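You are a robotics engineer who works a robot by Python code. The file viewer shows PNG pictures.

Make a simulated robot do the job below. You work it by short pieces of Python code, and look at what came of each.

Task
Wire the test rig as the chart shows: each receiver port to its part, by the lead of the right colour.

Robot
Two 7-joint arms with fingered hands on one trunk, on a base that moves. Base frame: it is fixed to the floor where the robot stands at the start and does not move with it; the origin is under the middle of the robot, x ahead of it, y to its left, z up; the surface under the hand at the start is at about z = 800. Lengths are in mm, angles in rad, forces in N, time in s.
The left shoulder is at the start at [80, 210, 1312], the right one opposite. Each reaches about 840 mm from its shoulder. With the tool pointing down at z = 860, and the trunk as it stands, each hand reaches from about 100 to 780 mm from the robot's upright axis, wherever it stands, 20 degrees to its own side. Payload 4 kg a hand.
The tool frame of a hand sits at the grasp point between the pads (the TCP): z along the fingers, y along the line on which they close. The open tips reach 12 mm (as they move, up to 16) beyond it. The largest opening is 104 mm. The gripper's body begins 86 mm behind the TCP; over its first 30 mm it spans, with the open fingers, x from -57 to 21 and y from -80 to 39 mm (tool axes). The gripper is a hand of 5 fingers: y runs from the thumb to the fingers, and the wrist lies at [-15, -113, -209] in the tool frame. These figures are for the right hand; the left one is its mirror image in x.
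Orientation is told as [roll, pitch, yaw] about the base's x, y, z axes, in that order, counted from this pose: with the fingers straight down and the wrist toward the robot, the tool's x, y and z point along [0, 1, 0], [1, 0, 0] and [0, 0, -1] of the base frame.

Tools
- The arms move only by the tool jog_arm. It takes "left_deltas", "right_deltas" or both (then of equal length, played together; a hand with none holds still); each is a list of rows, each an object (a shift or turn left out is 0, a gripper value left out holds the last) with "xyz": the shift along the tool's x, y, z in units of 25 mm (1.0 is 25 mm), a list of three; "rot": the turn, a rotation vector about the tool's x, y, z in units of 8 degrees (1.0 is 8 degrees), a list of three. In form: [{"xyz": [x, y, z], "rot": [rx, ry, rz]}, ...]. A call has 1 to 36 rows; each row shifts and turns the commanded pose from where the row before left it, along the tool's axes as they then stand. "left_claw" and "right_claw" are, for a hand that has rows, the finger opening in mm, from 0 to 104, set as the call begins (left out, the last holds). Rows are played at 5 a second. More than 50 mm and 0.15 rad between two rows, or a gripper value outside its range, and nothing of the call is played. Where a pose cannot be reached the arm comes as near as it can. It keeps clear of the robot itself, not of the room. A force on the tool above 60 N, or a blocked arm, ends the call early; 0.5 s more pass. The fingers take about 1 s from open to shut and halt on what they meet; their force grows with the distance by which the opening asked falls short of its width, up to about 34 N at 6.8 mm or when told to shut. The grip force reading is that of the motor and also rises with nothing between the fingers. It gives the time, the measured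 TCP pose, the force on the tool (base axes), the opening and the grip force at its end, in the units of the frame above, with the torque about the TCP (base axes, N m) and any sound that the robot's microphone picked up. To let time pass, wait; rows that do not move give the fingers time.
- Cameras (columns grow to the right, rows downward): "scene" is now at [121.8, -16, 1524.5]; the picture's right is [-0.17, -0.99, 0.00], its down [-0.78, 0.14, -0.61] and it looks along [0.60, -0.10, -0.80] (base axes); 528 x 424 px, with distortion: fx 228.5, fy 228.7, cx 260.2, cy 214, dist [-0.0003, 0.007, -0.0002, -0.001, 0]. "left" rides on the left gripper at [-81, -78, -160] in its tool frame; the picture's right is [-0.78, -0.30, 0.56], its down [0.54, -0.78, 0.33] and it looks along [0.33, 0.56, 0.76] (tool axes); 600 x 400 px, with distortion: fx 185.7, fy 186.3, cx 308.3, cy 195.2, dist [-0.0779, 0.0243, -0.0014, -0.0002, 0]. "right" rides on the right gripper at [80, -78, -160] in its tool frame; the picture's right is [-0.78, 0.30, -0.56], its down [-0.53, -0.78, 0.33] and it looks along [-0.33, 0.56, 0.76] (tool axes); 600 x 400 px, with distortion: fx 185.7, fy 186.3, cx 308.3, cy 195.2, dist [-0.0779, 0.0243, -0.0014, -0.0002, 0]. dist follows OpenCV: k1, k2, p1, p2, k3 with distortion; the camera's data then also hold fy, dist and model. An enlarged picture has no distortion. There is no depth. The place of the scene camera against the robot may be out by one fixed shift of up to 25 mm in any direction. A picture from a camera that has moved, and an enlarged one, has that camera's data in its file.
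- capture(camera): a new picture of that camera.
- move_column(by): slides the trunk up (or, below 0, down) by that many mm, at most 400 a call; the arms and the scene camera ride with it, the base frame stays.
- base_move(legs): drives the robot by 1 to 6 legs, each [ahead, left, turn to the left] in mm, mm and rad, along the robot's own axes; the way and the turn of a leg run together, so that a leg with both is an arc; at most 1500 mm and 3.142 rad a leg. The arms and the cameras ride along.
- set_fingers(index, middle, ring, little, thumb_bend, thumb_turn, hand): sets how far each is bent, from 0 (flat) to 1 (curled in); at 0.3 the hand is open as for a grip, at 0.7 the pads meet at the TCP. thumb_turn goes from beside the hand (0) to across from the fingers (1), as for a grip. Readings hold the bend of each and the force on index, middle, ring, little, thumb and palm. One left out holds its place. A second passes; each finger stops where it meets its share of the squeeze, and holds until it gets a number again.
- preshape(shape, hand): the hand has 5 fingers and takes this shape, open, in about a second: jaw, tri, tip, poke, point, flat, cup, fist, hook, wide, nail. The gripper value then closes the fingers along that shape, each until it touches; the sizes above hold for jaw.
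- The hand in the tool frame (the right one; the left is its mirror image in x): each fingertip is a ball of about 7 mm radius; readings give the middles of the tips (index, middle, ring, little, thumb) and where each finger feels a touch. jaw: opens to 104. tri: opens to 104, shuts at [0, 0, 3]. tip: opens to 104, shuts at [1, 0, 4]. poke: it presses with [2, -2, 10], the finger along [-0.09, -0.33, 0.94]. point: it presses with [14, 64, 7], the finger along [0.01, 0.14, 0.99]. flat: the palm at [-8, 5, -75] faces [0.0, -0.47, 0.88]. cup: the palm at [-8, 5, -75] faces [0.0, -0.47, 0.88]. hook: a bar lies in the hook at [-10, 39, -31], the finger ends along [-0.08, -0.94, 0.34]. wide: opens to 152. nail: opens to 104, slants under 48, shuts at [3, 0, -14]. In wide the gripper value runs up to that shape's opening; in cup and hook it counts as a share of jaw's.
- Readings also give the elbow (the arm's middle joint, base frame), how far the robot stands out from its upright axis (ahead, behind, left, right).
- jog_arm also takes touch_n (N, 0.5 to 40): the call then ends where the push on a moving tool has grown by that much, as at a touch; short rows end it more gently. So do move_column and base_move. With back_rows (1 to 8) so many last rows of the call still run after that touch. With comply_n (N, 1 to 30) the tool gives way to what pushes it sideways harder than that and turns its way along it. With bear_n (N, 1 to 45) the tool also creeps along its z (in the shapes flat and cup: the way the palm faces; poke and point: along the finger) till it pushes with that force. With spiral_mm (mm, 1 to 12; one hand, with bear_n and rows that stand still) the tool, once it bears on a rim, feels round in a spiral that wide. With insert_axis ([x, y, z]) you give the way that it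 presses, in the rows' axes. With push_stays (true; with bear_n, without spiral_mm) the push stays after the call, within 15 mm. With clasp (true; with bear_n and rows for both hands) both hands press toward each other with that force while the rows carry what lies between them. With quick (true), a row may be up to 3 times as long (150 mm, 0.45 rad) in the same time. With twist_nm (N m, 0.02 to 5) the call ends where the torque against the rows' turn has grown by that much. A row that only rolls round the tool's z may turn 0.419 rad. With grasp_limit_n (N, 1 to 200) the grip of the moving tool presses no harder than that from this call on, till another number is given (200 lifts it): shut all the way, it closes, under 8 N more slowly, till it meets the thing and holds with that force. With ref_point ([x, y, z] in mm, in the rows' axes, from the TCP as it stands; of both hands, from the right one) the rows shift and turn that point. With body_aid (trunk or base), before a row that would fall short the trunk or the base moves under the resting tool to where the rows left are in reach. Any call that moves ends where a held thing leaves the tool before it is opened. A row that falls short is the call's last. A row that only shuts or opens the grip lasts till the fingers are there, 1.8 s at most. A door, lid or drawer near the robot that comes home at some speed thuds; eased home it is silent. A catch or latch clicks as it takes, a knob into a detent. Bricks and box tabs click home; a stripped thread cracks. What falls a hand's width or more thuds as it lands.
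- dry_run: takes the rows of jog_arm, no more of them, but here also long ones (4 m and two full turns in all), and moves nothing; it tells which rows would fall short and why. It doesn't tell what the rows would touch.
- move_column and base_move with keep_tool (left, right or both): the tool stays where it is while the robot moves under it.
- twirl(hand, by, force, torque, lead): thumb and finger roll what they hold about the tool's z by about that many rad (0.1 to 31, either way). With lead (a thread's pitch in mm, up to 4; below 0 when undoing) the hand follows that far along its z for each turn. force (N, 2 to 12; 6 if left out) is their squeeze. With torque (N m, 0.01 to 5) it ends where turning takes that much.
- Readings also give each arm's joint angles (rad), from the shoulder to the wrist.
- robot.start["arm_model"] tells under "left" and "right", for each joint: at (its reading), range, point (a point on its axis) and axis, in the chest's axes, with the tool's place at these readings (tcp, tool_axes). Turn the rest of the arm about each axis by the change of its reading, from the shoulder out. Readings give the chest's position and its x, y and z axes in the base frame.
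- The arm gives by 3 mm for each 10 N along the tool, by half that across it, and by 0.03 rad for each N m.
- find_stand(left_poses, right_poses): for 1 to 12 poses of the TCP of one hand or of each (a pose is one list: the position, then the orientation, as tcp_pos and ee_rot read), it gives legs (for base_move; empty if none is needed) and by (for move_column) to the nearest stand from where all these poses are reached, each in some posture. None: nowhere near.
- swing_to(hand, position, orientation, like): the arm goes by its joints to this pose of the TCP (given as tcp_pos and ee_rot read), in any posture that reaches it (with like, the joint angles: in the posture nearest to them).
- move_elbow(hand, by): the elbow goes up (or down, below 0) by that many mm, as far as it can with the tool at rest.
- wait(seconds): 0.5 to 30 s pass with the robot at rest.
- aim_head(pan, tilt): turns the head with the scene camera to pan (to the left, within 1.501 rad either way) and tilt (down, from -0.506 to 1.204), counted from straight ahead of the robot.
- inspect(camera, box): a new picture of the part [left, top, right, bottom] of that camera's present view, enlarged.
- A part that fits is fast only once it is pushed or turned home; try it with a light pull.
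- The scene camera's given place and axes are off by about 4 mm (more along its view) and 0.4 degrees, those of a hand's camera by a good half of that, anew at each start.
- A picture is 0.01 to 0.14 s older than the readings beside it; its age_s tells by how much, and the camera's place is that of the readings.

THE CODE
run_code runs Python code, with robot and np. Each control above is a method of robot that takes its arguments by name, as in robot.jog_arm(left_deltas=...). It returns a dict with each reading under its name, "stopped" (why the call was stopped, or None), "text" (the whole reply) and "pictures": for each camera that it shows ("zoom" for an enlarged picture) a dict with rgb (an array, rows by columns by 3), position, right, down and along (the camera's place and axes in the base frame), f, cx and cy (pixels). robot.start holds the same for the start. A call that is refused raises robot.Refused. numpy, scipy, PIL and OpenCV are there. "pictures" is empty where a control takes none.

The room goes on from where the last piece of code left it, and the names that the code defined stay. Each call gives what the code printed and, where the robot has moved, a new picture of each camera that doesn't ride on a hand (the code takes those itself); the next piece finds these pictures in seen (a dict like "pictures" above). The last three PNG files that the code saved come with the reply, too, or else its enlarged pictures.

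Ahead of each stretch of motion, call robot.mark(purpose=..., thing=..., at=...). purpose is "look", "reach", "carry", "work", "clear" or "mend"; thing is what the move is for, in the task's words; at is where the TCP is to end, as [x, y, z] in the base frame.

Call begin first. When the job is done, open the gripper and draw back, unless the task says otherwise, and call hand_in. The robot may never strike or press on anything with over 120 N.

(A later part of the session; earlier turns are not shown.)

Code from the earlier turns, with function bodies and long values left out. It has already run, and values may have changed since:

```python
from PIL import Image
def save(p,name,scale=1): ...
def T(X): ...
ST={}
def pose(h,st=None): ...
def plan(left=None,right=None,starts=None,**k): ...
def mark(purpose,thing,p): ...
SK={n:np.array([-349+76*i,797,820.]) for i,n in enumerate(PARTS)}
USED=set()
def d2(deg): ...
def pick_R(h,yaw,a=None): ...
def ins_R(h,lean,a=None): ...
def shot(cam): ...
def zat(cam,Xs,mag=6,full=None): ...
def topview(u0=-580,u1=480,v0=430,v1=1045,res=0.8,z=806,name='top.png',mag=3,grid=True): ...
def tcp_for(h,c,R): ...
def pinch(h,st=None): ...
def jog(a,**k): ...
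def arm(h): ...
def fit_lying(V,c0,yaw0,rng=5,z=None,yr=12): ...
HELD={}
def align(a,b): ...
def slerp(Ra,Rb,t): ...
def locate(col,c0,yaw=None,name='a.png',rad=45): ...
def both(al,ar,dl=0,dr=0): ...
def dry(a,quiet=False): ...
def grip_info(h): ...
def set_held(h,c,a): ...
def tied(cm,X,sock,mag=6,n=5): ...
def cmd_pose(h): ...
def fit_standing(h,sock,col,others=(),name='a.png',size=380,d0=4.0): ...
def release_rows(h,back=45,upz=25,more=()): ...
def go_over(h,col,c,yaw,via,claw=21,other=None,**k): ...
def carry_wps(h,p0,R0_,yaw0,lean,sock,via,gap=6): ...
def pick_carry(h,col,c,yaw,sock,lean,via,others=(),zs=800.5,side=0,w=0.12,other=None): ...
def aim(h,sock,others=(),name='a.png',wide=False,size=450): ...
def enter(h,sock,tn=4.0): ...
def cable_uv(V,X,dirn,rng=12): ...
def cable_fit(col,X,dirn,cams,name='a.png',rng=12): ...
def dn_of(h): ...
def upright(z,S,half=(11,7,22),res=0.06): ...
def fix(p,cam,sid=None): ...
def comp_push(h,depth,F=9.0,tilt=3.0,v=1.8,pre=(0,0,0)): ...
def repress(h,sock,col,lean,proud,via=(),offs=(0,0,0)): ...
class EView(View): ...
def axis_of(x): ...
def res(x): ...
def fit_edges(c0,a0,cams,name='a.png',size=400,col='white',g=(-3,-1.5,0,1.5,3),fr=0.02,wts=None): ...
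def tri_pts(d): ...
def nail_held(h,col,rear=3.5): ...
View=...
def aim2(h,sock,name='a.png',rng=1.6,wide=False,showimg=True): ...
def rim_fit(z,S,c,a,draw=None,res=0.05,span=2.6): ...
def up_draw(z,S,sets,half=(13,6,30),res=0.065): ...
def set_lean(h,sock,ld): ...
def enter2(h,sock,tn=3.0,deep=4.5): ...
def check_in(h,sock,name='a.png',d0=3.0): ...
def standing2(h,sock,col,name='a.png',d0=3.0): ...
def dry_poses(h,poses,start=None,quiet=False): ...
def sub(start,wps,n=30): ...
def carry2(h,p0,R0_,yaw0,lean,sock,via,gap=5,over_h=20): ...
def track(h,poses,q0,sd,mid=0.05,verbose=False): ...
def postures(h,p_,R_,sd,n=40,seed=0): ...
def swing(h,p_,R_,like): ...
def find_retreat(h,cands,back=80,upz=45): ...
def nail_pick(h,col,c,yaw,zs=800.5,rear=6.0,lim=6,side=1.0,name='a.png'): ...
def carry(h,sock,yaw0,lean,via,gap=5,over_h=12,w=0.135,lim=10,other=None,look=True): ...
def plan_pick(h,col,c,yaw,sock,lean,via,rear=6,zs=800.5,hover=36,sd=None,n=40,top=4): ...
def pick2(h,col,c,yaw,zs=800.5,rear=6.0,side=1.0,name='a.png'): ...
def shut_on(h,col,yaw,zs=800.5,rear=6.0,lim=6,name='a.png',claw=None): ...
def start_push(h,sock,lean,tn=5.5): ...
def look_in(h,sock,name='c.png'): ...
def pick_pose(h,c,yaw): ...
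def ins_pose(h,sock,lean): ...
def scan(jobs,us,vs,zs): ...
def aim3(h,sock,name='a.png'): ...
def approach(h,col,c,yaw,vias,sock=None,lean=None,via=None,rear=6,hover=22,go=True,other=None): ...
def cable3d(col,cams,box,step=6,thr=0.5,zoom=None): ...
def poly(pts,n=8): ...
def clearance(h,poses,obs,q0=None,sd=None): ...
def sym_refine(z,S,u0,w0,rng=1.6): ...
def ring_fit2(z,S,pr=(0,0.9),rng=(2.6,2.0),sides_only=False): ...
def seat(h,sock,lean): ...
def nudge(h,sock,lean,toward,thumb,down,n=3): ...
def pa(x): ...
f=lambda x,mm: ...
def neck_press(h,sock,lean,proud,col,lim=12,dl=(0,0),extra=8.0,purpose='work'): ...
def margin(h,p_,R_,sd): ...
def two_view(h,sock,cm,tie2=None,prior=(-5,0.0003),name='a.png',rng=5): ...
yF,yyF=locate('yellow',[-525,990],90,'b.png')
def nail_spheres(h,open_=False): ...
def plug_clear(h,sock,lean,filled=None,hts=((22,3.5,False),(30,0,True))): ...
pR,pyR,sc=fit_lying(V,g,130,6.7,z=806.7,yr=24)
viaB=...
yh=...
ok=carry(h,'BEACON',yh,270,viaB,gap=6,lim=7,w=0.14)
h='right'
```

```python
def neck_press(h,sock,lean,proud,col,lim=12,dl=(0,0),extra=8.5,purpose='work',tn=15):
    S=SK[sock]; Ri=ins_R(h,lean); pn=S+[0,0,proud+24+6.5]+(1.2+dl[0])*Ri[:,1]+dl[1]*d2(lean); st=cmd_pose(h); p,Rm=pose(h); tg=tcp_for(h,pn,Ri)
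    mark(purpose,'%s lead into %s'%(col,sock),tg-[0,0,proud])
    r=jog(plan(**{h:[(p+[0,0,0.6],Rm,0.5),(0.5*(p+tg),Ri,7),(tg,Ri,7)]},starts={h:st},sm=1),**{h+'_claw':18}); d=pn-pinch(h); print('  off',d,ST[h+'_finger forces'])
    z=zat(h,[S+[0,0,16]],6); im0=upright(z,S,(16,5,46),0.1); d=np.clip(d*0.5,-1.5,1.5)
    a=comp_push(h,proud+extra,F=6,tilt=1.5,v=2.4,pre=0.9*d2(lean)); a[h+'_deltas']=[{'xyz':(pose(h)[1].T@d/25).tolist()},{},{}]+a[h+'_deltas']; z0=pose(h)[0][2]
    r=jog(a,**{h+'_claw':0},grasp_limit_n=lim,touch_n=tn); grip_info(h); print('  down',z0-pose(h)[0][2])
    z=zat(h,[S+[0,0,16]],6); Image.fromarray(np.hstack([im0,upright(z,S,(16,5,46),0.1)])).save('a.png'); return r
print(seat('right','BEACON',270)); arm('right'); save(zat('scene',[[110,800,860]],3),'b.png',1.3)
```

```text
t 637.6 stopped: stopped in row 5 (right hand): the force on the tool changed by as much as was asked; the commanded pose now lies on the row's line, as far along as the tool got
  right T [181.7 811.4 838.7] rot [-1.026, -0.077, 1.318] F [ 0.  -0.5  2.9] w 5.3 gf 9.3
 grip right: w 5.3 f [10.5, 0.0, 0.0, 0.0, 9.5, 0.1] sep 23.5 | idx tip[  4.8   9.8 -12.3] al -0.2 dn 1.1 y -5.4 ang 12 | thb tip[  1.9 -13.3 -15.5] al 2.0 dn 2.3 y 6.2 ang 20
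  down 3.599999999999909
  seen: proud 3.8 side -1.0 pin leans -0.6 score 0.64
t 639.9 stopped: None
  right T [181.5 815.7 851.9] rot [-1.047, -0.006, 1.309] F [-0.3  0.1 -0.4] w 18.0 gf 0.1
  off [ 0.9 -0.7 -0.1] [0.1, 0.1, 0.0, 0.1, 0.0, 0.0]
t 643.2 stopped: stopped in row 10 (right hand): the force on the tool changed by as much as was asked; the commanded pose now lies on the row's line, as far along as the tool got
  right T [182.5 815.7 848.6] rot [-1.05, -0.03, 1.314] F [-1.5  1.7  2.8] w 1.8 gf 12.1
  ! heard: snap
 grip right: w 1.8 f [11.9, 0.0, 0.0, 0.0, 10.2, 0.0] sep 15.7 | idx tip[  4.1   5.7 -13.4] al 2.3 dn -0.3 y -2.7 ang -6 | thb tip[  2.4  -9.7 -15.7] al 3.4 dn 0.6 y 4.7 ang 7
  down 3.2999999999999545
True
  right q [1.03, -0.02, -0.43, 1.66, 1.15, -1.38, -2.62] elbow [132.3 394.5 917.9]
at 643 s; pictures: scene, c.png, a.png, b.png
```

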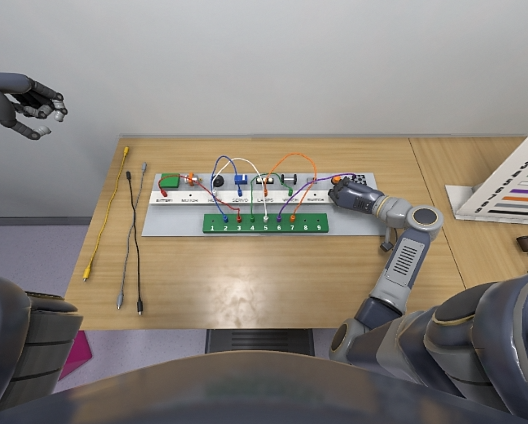

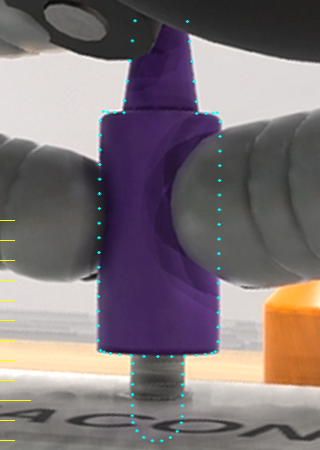

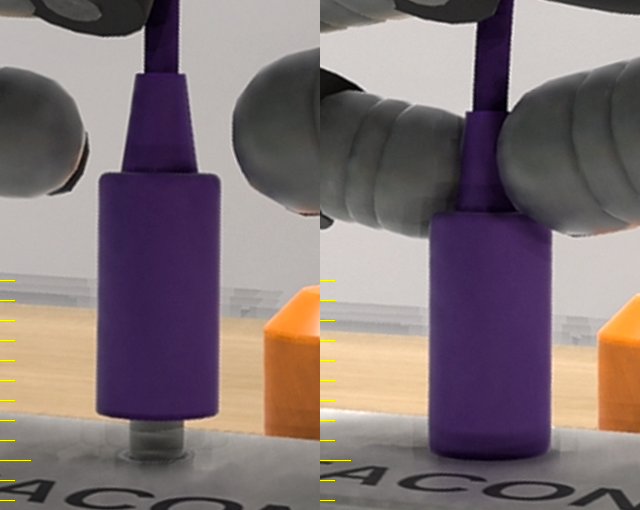

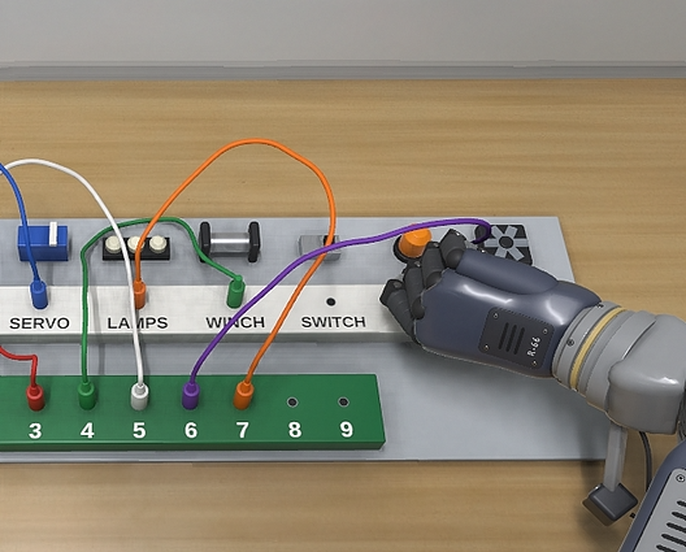

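```python
h='right'; Rm=pose(h)[1]; ar,endr=find_retreat(h,[[(np.array([215,690,885.]),Rm,24),(np.array([330,680,940.]),Rm,34)],[(np.array([250,720,900.]),Rm,24),(np.array([340,720,950.]),Rm,34)]],back=70,upz=15); print(endr[0],len(ar['right_deltas']))
h='left'; yF,yyF=locate('yellow',yF,90,'a.png')
viaM=[([-512,965,900],0.15,-10),([-450,880,985],0.45,-32),([-350,780,1000],0.75,-62),([-285,745,965],0.93,-84),([-273,785,900],1,-90,24)]
for lean in (-95,):
    hv,R,out=plan_pick(h,'yellow',yF,yyF,'MOTOR',lean,viaM,n=30,top=4)
    ok=approach(h,'yellow',yF,yyF,[],'MOTOR',lean,viaM,go=False); print(ok)
    print(plug_clear('left','MOTOR',lean))
```

```text
[330. 680. 940.] 16
  yellow at [-521.6  988.8  806.8] yaw 90.1 score 0.45
  m 0.27 [0.06, 0.72, 0.45, 0.92, -0.8, -0.93, 1.5] elbow [-282.  599.  981.] -> [0.32, -0.05, 0.14, 1.71, 1.13, -1.33, -2.6] [-265.  383.  919.] far 3.2
  m 0.19 [-0.16, 0.88, 1.07, 0.92, -1.15, -0.75, 1.33] elbow [-225.  632. 1019.] -> [-0.45, -0.07, 0.87, 1.71, 1.17, -1.29, -2.57] [-280.  376.  920.] far 3.5
  carry rows 35
 approach rows 20
 carry rows 36
True
[(24.7, 'BATTERY', 8), (21.8, 'BATTERY', 8)]
at 643 s; pictures: scene, a.png
```

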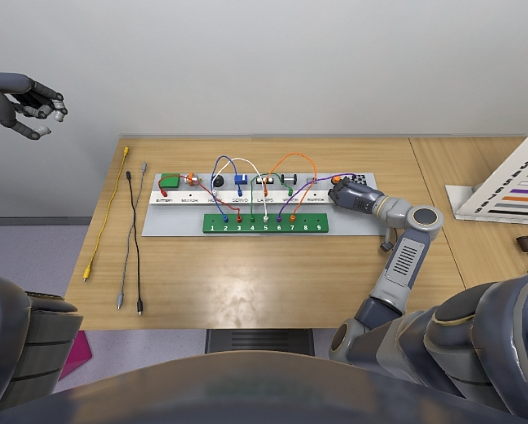

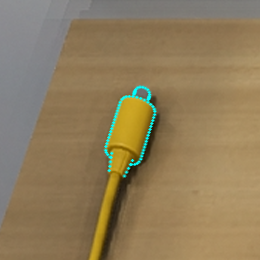

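```python
h='left'; R=pick_R(h,yyF); p0=tcp_for(h,np.r_[yF[:2]-6*d2(yyF)[:2],808.8],R)
ap=[(p0+[10,-25,110],slerp(pose(h)[1],R,0.85),40),(p0+[0,0,55],R,30),(p0+[0,0,22],R,16)]; al=plan(left=ap,w=0.135); a=both(al,ar)
if dry(a,True):
    mark('reach','yellow lead',ap[-1][0]); r=jog(a,left_claw=21,right_claw=21); arm(h); print(pose(h)[0]-ap[-1][0])
    y2=pick2(h,'yellow',yF,yyF) if not r['stopped'] and np.linalg.norm(pose(h)[0]-ap[-1][0])<8 else None; print(y2)
```

```text
t 649.6 stopped: None
  left T [-521.8  987.9  817.2] rot [-0.521, -0.006, 1.312] F [-0.7 -0.9  0.4] w 21.5 gf 0.1
  right T [330.7 679.1 937.6] rot [-1.046, -0.029, 1.31] F [ 0.8 -1.1 -1. ] w 21.5 gf 0.2
  left q [0.65, 0.78, -0.83, 0.89, -0.19, -1.08, 1.93] elbow [-404.4  567.4  997.4]
[0.2 0.2 0.1]
  hand camera [-524.2  990.5  806.7] 90.2 score 0.39 pinch [-521.4  983.   830.9]
 down: pinch [-524.6  985.2  809.8] [0.0, 0.0, 0.0, 0.1, 0.0, 0.1] None
 on table: pinch [-524.5  985.1  807.5] [0.1, 0.0, 0.0, 0.0, 0.3, 0.0] None
 shut: pinch [-524.4  984.1  806.9]
 grip left: w 6.8 f [8.2, 0.0, 0.0, 0.0, 6.2, 0.0] sep 21.6 | idx tip[ -3.9   8.3 -13.8] al -0.4 dn 2.1 y -2.2 ang 43 | thb tip[ -2.1 -13.1 -16. ] al 1.6 dn -0.2 y 5.7 ang -2
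  held: rear 8.3 yaw off -1.9 score 0.58
90.19772651480011
at 654 s; pictures: scene, c.png, a.png
```

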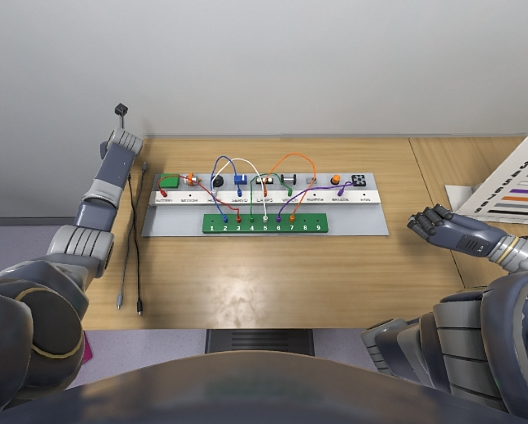

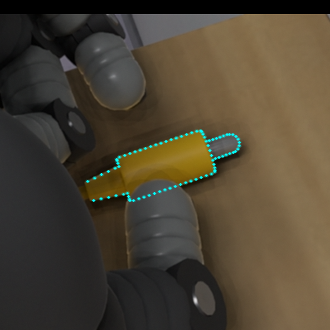

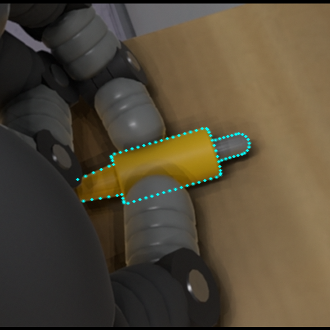

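```python
ok=carry(h,'MOTOR',y2,-95,viaM,gap=6,lim=7,w=0.143); save(zat('scene',[[-350,720,860]],2.6),'b.png',1.3); save(shot(h),'c.png',1.3)
```

```text
rows 34
t 661.5 stopped: None
  left T [-269.4  813.6  856.8] rot [1.04, -0.007, -1.911] F [ 0.5  0.7 -0.4] w 6.0 gf 7.3
 grip left: w 6.0 f [5.2, 0.1, 0.2, 0.0, 5.0, 0.1] sep 21.1 | idx tip[ -3.9   8.3 -13.8] al -1.1 dn 1.0 y -5.0 ang 11 | thb tip[ -2.8 -12.7 -15.2] al 0.4 dn 2.1 y 4.5 ang 25
  left q [1.69, 0.84, -2.02, 1.72, 1.88, -0.51, -2.5] elbow [-499.7  370.2 1026.3]
  off target [0.2 0.9 3. ]
  tie [-1.4  0.8  1.1] score 0.26
  fit along,side,lean [-1.6 -1.   2. ] score 0.59 | rim lean -14.5 score 0.44 dz -0.6
  tip - socket: side -0.3 depth -2.6 up 10.9; lever 28.6
at 662 s; pictures: scene, a.png, b.png, c.png
```

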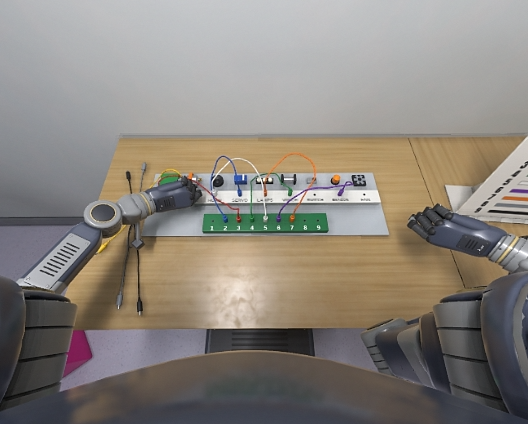

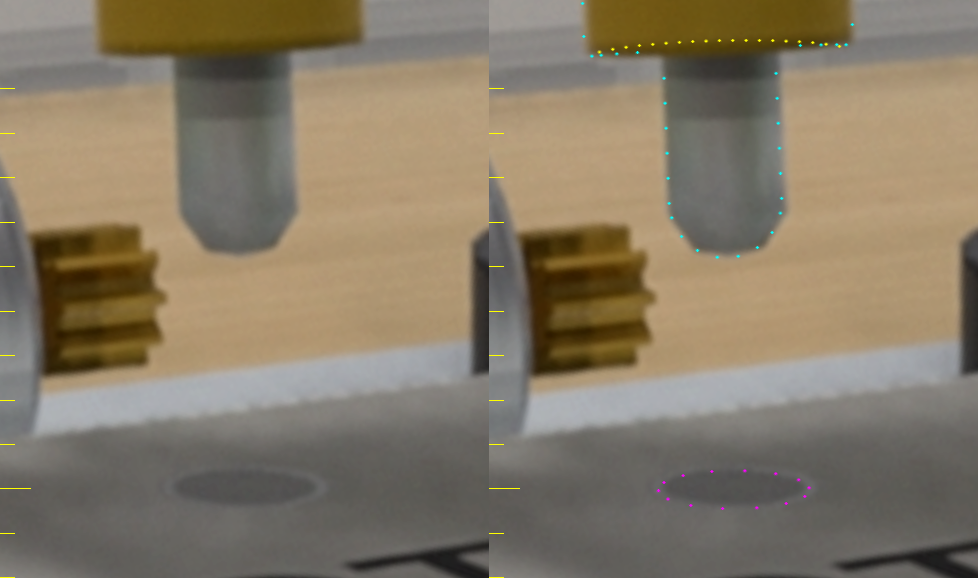

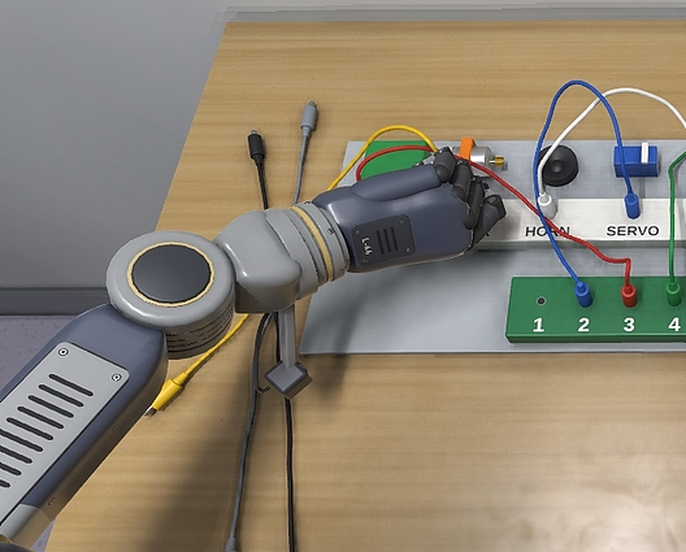

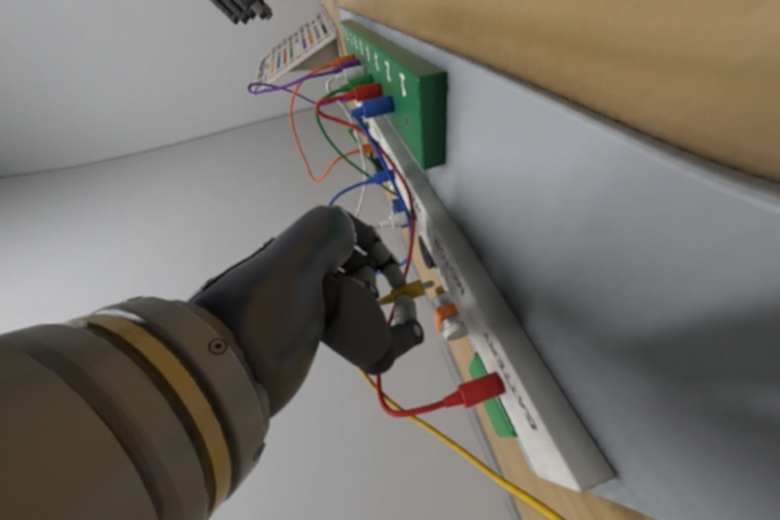

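```python
import inspect as _i
from PIL import Image
Image.new('RGB',(8,8)).save('s.png')
```

```text
at 662 s; pictures: s.png
```

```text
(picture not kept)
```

```python
set_lean('left','MOTOR',-4.5)
r=enter2('left','MOTOR',tn=3)
pr=look_in('left','MOTOR')
```

```text
tip - socket: side -0.3 depth -1.4 up 10.8; lever 28.5
t 664.0 stopped: stopped in row 10 (left hand): the force on the tool changed by as much as was asked; the commanded pose now lies on the row's line, as far along as the tool got
  left T [-268.1  813.4  843.5] rot [1.057, 0.033, -1.913] F [0.2 0.1 2.4] w 6.0 gf 7.2
 grip left: w 6.0 f [5.8, 0.1, 0.0, 0.0, 5.4, 0.0] sep 21.3 | idx tip[ -3.2   8.5 -12.8] al 1.0 dn 0.6 y -5.0 ang 6 | thb tip[ -2.8 -12.7 -15.2] al -0.1 dn 3.3 y 4.5 ang 36
  in by 2.5, moved [  1.3  -0.2 -13.3] planned [  0.8  -1.3 -15.2]
  seen: proud 7.3 side 0.6 pin leans 1.4 score 0.56
at 664 s; pictures: scene, c.png
```

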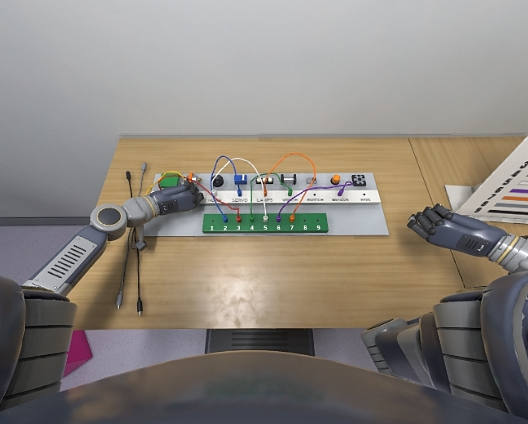

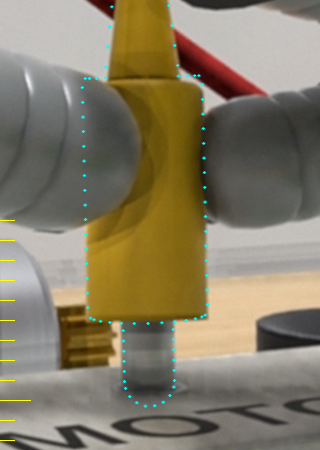

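```python
ok=seat('left','MOTOR',-95); print(ok)
```

```text
t 665.3 stopped: stopped in row 4 (left hand): the force on the tool changed by as much as was asked; the commanded pose now lies on the row's line, as far along as the tool got
  left T [-267.7  813.1  842.1] rot [1.06, 0.015, -1.914] F [-0.3 -0.1  2.3] w 5.9 gf 10.0
 grip left: w 5.9 f [9.3, 0.1, 0.1, 0.2, 9.0, 0.0] sep 21.5 | idx tip[ -4.7   8.6 -13.1] al 3.1 dn 2.1 y -4.8 ang 24 | thb tip[ -3.2 -12.7 -15.6] al 3.4 dn 2.8 y 4.4 ang 32
  down 1.3999999999999773
  seen: proud 6.8 side 1.5 pin leans 1.5 score 0.54
t 667.4 stopped: None
  left T [-269.5  815.   856.3] rot [1.053, -0.002, -1.915] F [-0.6 -0.6 -0.2] w 18.1 gf 0.0
  off [ 0.1 -0.7 -1.5] [0.0, 0.0, 0.1, 0.1, 0.1, 0.1]
t 670.8 stopped: stopped in row 10 (left hand): the force on the tool changed by as much as was asked; the commanded pose now lies on the row's line, as far along as the tool got
  left T [-269.8  814.4  850.6] rot [1.048, -0.023, -1.921] F [ 0.5 -0.4  3.1] w 4.2 gf 12.4
 grip left: w 4.2 f [12.4, 0.0, 0.1, 0.1, 12.7, 0.0] sep 19.1 | idx tip[ -3.6   7.4 -13.9] al 4.7 dn 1.3 y -4.7 ang 16 | thb tip[ -2.2 -11.6 -15.1] al 7.7 dn 1.7 y 3.8 ang 24
  down 5.699999999999932
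False
at 671 s; pictures: scene, c.png, a.png
```

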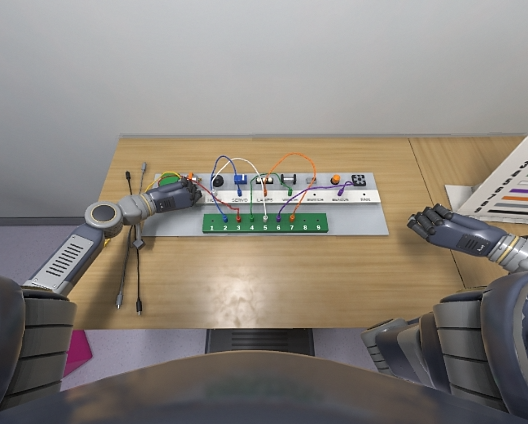

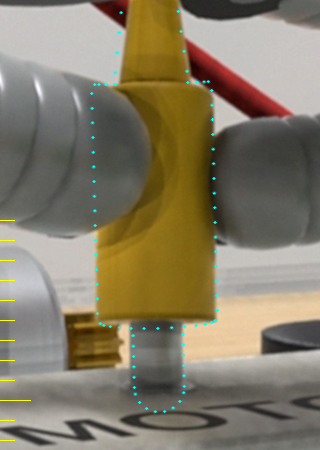

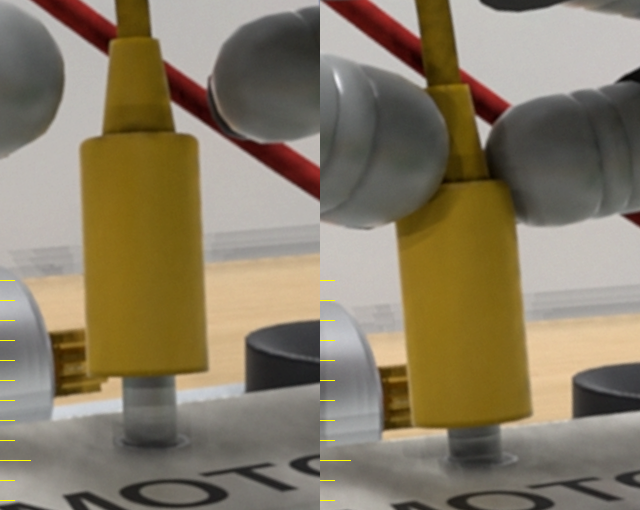

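```python
r=nudge('left','MOTOR',-95,1.2,1.7,4.0); print('snap' in r['text'])
```

```text
t 672.1 stopped: None
  left T [-270.5  813.6  849.6] rot [1.053, -0.028, -1.92] F [ 1.5  0.7 12.8] w 3.9 gf 12.3
 grip left: w 3.9 f [14.1, 0.0, 0.0, 0.0, 12.9, 0.0] sep 20.2 | idx tip[ -3.9   7.9 -14.1] al 3.9 dn 2.1 y -5.9 ang 20 | thb tip[ -1.4 -12.1 -16. ] al 6.5 dn 3.5 y 4.5 ang 38
  down 1.0
False
at 672 s; pictures: scene, a.png
```

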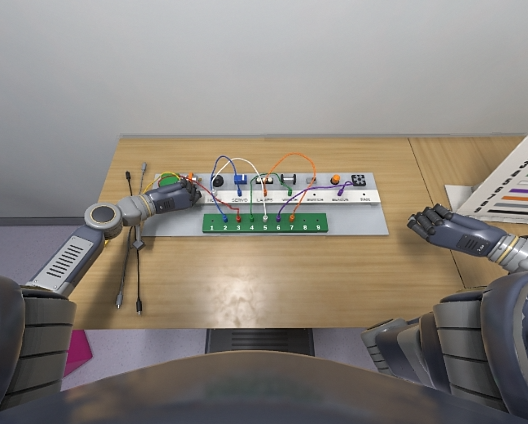

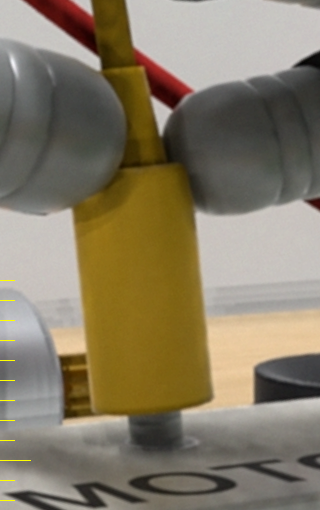

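```python
r=nudge('left','MOTOR',-95,0.0,-3.0,1.5); print('snap' in r['text'])
```

```text
t 673.2 stopped: None
  left T [-269.6  812.6  846.3] rot [1.049, -0.023, -1.92] F [-1.3  0.6  8.2] w 4.2 gf 12.0
  ! heard: snap
 grip left: w 4.2 f [11.1, 0.1, 0.1, 0.1, 14.8, 0.0] sep 19.3 | idx tip[ -3.8   6.8 -14.7] al 3.5 dn 3.1 y -3.9 ang 39 | thb tip[ -2.3 -12.4 -15.3] al 7.1 dn 3.4 y 4.3 ang 38
  down 3.300000000000068
True
at 673 s; pictures: scene, a.png
```

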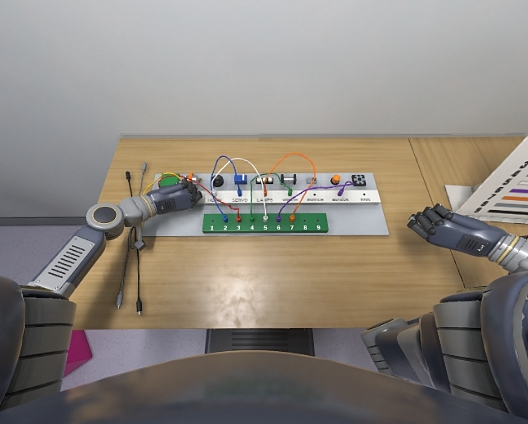

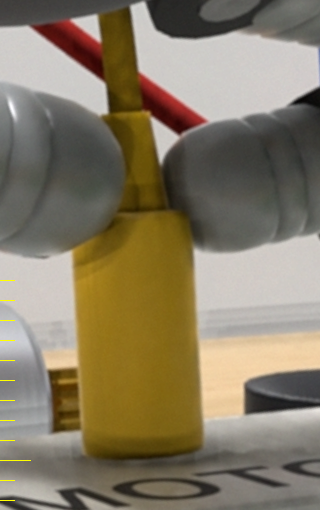

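```python
USED.add('MOTOR')
z=robot.inspect(camera='scene',box=[70,130,270,330])['pictures']['zoom']; Image.fromarray(z['rgb']).save('a.png')
z=robot.capture(camera='left')['pictures']['left']; Image.fromarray(z['rgb']).resize((1200,800)).save('b.png')
```

```text
at 673 s; pictures: a.png, b.png
```

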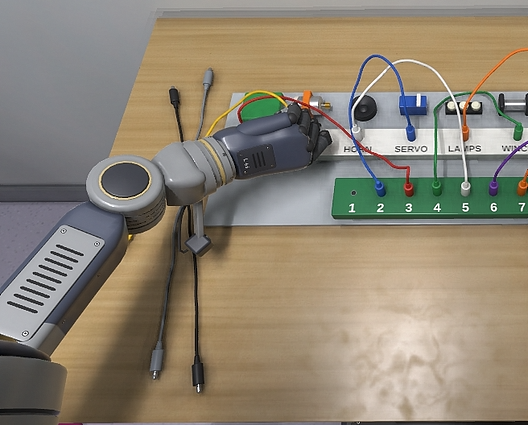

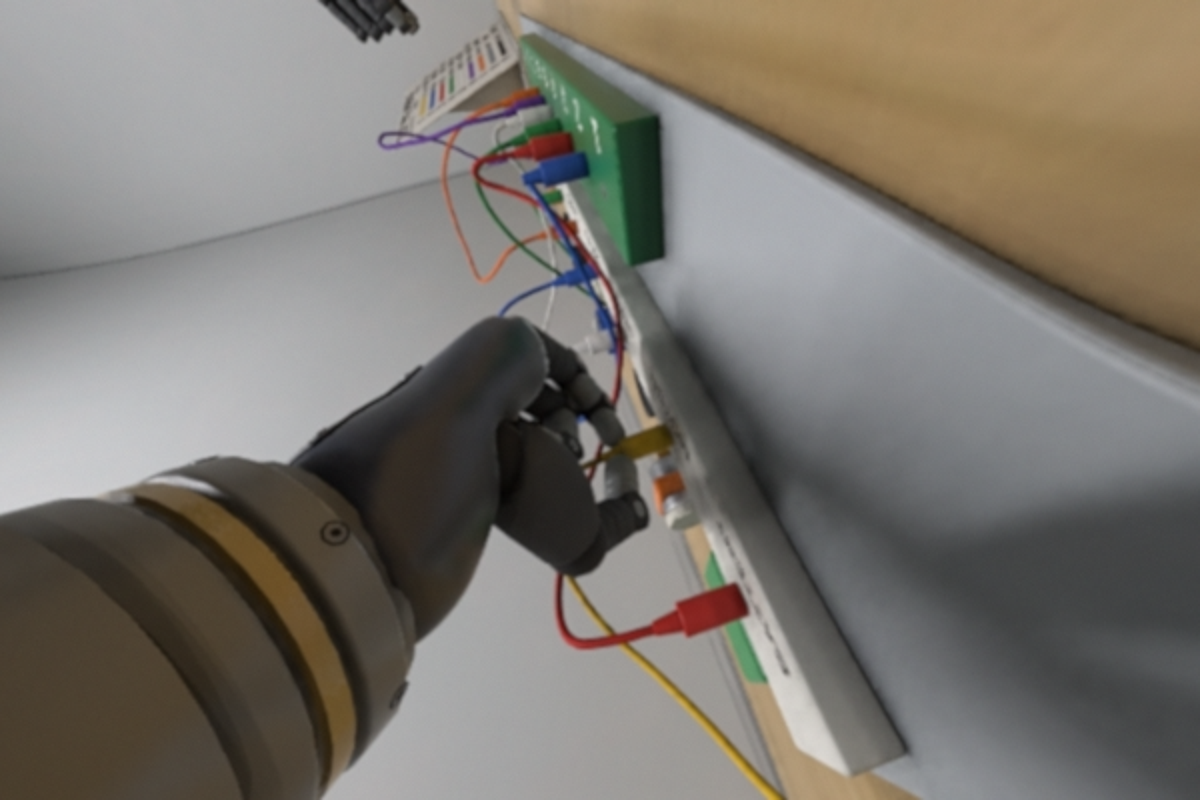

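```python
z=zat('scene',[np.array([-505,600,806.])],6); Image.fromarray(z['rgb']).save('a.png')
arm('left')
for yw in (-90,-130):
    R=pick_R('left',yw); p=tcp_for('left',np.array([-505,600,850.]),R); print(yw,p,'wrist',p+R@np.array([15,-113,-209]),'cam',p+R@np.array([-81,-78,-160]))
print(z['position'])
def backp(z,px,zz=806):
    d=z['along']+z['right']*(px[0]-z['cx'])/z['f']+z['down']*(px[1]-z['cy'])/z['f']; d=T(d); o=T(z['position']); return o+d*(zz-o[2])/d[2]
```

```text
  left q [1.73, 0.78, -2.0, 1.68, 1.88, -0.57, -2.57] elbow [-481.5  364.3 1010.6]
-90 [-504.7  595.1  836.3] wrist [-617.7  712.6 1009.8] cam [-582.7  605.  1015.4]
-130 [-507.9  596.1  836.3] wrist [-519.   758.7 1009.8] cam [-561.3  653.7 1015.4]
[ 445.4  -57.1 1424.9]
at 673 s; pictures: a.png
```

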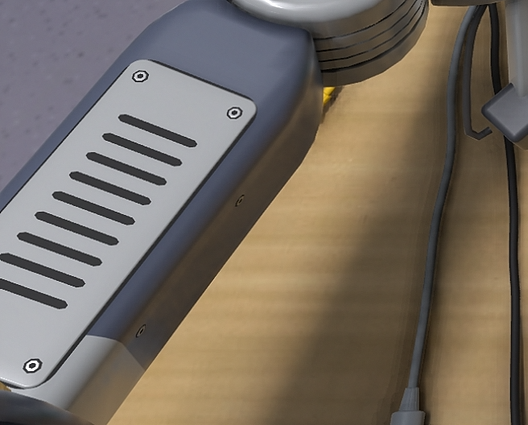

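```python
print(backp(z,(328,95)))
h='left'; Rm=pose(h)[1]; R=pick_R(h,-110)
c=[]
for x,t in [((-400,640,940),0.45),((-400,650,950),0.3),((-380,660,940),0.2)]:
    Rs=slerp(Rm,R,t); c.append([(tcp_for(h,np.array(x,float),Rs),Rs,36)])
a,end=find_retreat(h,c,back=70,upz=40); print(end, len(a['left_deltas']))
p,Rs=end[:2]; print('wrist',p+Rs@np.array([15,-113,-209]),'cam',p+Rs@np.array([-81,-78,-160]))
mark('clear','yellow lead',end[0]); r=jog(a,left_claw=21); arm(h)
topview(-600,-150,430,950,0.7)
```

```text
[-492.9  658.2  806. ]
(array([-398.8,  647.1,  927.4]), array([[ 0.2,  1. ,  0. ],
       [ 0.9, -0.2,  0.3],
       [ 0.3, -0. , -0.9]]), 36) 16
wrist [-512.6  613.1 1133.7] cam [-496.2  534.3 1054. ]
t 676.8 stopped: None
  left T [-398.4  648.9  927.8] rot [0.345, 0.037, -2.027] F [-0.7 -0.2  0.5] w 21.5 gf 0.0
  left q [1.71, 1.77, -2.08, 1.88, 2.45, -0.95, -2.26] elbow [-560.9  357.3 1291.2]
at 677 s; pictures: scene, top.png
```

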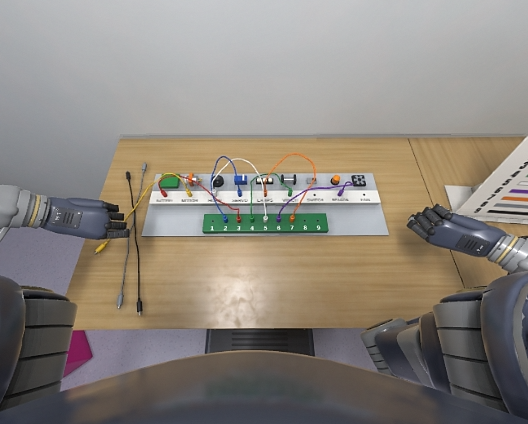

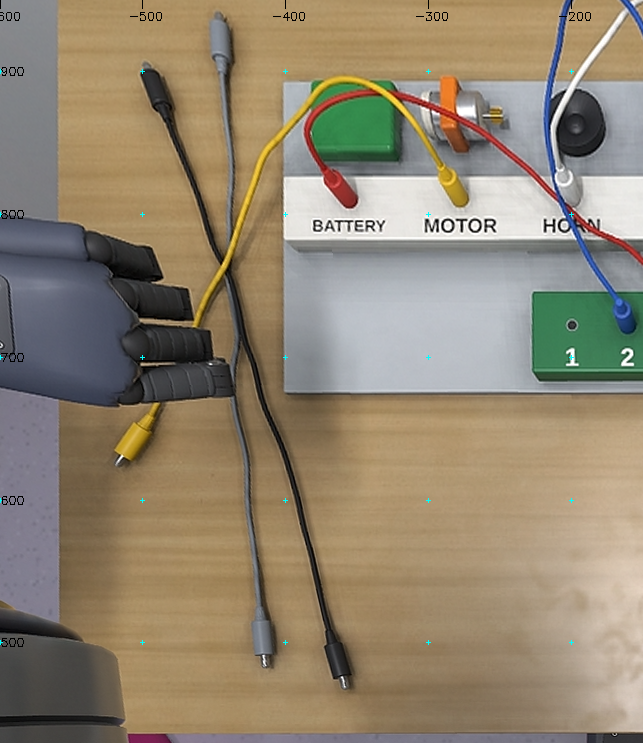

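```python
c,yaw=locate('yellow',(-507,640),-122)
for ln in (-100,-110,-120,-130,-140): print(ln,plug_clear('left','P1',ln))
VIA=[((-490,645,900),0,-15),((-410,670,1000),0.5,-50),((-280,700,990),1,-85),((-205,712,915),1,-90,28)]
print(approach('left','yellow',c,yaw,[((-460,645,925),0.55)],'P1',-120,VIA,go=False))
```

```text
yellow at [-506.2  640.7  806.8] yaw -124.9 score 0.45
-100 [(3.7, 'P2', 2), (0.9, 'P2', 2)]
-110 [(9.1, 'P2', 2), (7.0, 'P2', 2)]
-120 [(14.4, 'P2', 2), (11.7, 'P2', 1)]
-130 [(18.7, 'P2', 1), (15.7, 'P2', 1)]
-140 [(22.3, 'P2', 1), (18.8, 'P2', 0)]
 approach rows 12
 carry rows 24
True
at 677 s; pictures: scene, a.png
```

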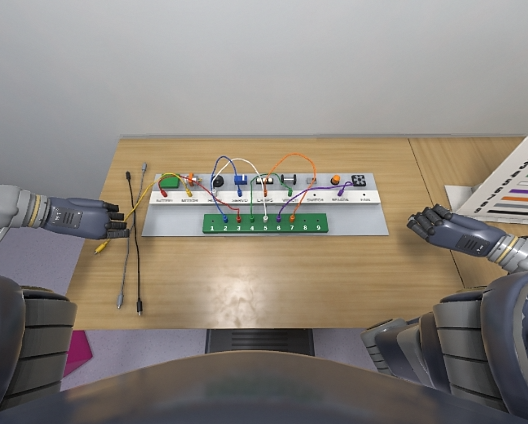

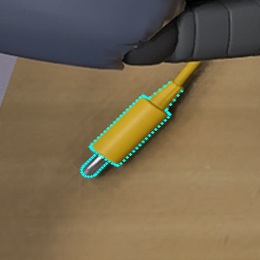

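```python
if approach('left','yellow',c,yaw,[((-460,645,925),0.55)],'P1',-120,VIA):
    y=pick2('left','yellow',c,yaw); print(y)
```

```text
approach rows 12
 carry rows 24
t 679.5 stopped: None
  left T [-506.1  638.1  817.3] rot [-0.525, -0.004, -2.437] F [ 0.9  0.4 -0.5] w 21.5 gf 0.1
  left q [1.0, 1.39, -2.26, 0.95, 2.07, -1.7, -2.15] elbow [-530.6  561.8 1179.8]
  off target [-0.8 -3.4  0.2]
  hand camera [-510.8  639.8  806.7] -125.1 score 0.41 pinch [-503.6  642.3  831. ]
 down: pinch [-506.3  646.5  809.8] [0.1, 0.0, 0.1, 0.0, 0.1, 0.0] None
 on table: pinch [-506.   646.6  809.4] [1.0, 0.0, 0.0, 0.0, 1.9, 0.1] [[2.8, 20.8, -8.0], None, None, None, [1.9, -20.5, -7.0]]
 shut: pinch [-506.2  645.2  806.7]
 grip left: w 8.8 f [5.1, 0.0, 0.1, 0.0, 4.8, 0.0] sep 23.1 | idx tip[ -4.2  10.  -13.8] al -1.6 dn 2.1 y -3.6 ang 30 | thb tip[ -2.4 -12.9 -16.4] al 1.1 dn 2.4 y 4.6 ang 27
  held: rear 6.5 yaw off 2.2 score 0.59
-125.09796427201343
at 683 s; pictures: scene, c.png, a.png
```

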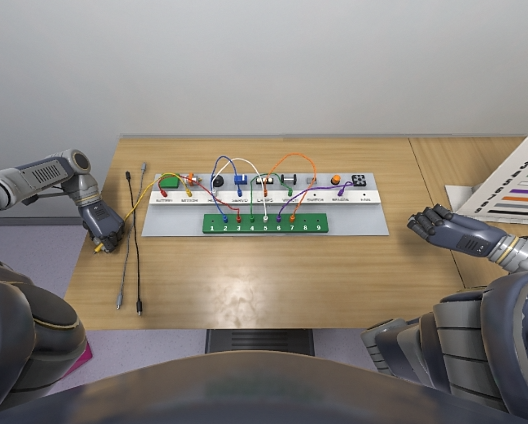

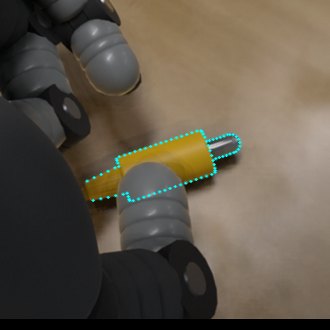

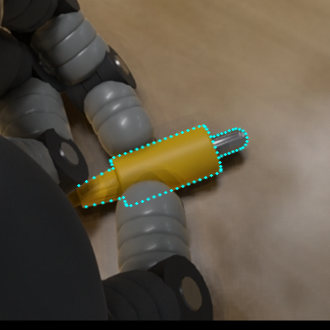

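```python
ok=carry('left','P1',y,-120,VIA,gap=6,lim=7); print(ok)
z=robot.inspect(camera='scene',box=[110,120,300,272])['pictures']['zoom']; Image.fromarray(z['rgb']).save('b.png')
```

```text
rows 23
t 688.0 stopped: None
  left T [-187.4  722.5  850.4] rot [1.048, 0.004, -2.358] F [-0.4 -0.3 -1.2] w 6.4 gf 3.2
 grip left: w 6.4 f [2.8, 0.0, 0.1, 0.0, 3.1, 0.0] sep 22.9 | idx tip[ -2.9   9.4 -13. ] al -0.1 dn 1.3 y -4.7 ang 15 | thb tip[ -3.6 -13.4 -14.7] al -0.5 dn 3.2 y 6.3 ang 27
  left q [1.69, 0.89, -2.15, 1.79, 2.0, -0.76, -2.79] elbow [-509.3  371.  1036.2]
  off target [ 1.8 -1.1 -1.6]
  tie [-0.6  0.9  0.5] score 0.59
  fit along,side,lean [ 2.1 -2.   2.6] score 0.59 | rim lean -3.0 score 0.44 dz 0.3
  tip - socket: side 0.7 depth -0.8 up 2.4; lever 30.4
True
at 688 s; pictures: scene, a.png, b.png
```

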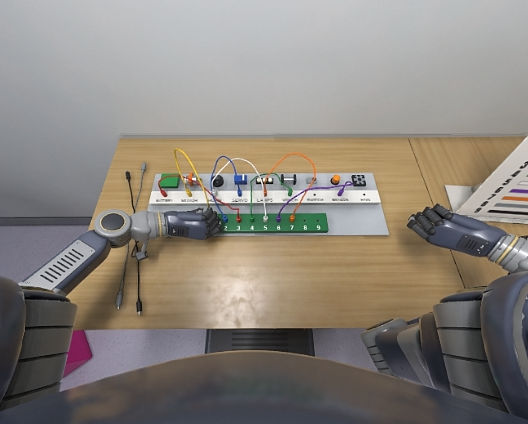

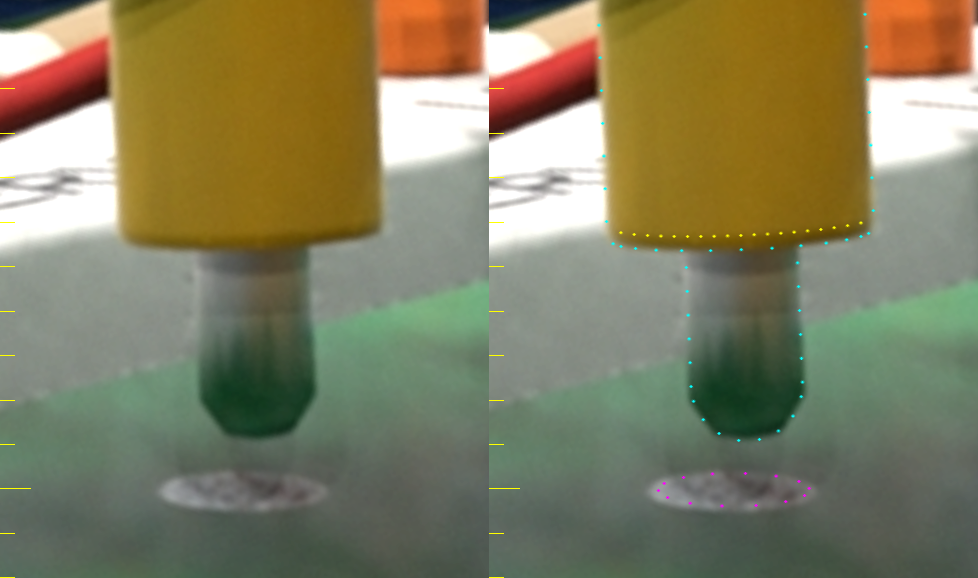

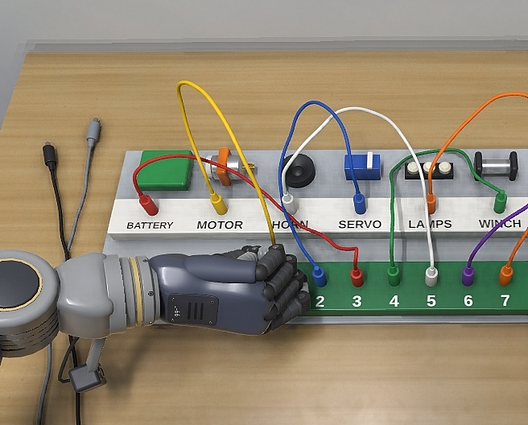

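```python
r=enter2('left','P1',tn=3)
pr=look_in('left','P1')
```

```text
t 689.7 stopped: None
  left T [-187.7  723.1  845.2] rot [1.064, 0.037, -2.358] F [-0.4  0.4  2.9] w 6.5 gf 4.6
 grip left: w 6.5 f [3.1, 0.0, 0.0, 0.0, 3.2, 0.0] sep 22.9 | idx tip[ -2.9   9.4 -13. ] al 0.8 dn 0.9 y -4.6 ang 12 | thb tip[ -3.6 -13.4 -14.7] al -0.8 dn 2.2 y 6.3 ang 19
  in by 2.8, moved [-0.4  0.6 -5.2] planned [-0.4 -0.7 -6.8]
  seen: proud 7.7 side -0.3 pin leans -0.5 score 0.53
at 690 s; pictures: scene, c.png
```

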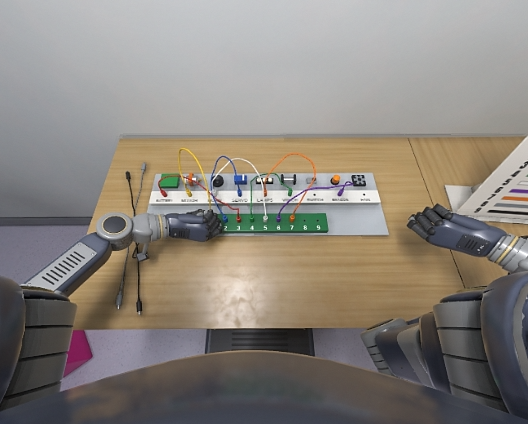

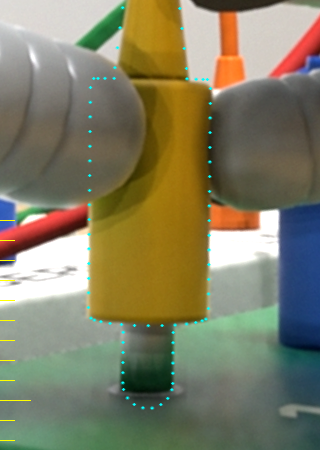

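```python
ok=seat('left','P1',-120); print(ok)
```

```text
t 691.3 stopped: stopped in row 5 (left hand): the force on the tool changed by as much as was asked; the commanded pose now lies on the row's line, as far along as the tool got
  left T [-188.5  721.8  841.4] rot [1.057, 0.009, -2.359] F [ 1.4 -0.2  1.4] w 6.0 gf 9.6
 grip left: w 6.0 f [9.8, 0.1, 0.1, 0.0, 8.7, 0.1] sep 19.9 | idx tip[ -4.    8.7 -13.2] al 3.3 dn 3.5 y -3.3 ang 47 | thb tip[ -2.6 -11.1 -14.5] al 1.1 dn 2.9 y 4.1 ang 36
  down 3.800000000000068
  seen: proud 5.2 side -0.3 pin leans 0.2 score 0.54
t 693.5 stopped: None
  left T [-186.7  726.3  853.5] rot [1.052, -0.003, -2.348] F [0.2 0.6 0.1] w 18.3 gf 0.1
  off [-1.1 -0.3 -0.2] [0.1, 0.1, 0.0, 0.0, 0.1, 0.0]
t 696.9 stopped: stopped in row 10 (left hand): the force on the tool changed by as much as was asked; the commanded pose now lies on the row's line, as far along as the tool got
  left T [-185.4  725.3  847.9] rot [1.055, -0.034, -2.352] F [ 2.5 -0.9  3.1] w 0.7 gf 11.9
  ! heard: snap
 grip left: w 0.7 f [12.4, 0.0, 0.0, 0.0, 10.2, 0.0] sep 14.9 | idx tip[ -4.6   5.2 -13.1] al 1.0 dn -1.9 y -3.3 ang -30 | thb tip[ -1.4  -9.  -16.3] al 2.3 dn -0.2 y 4.2 ang -3
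  down 5.600000000000023
True
at 697 s; pictures: scene, c.png, a.png
```

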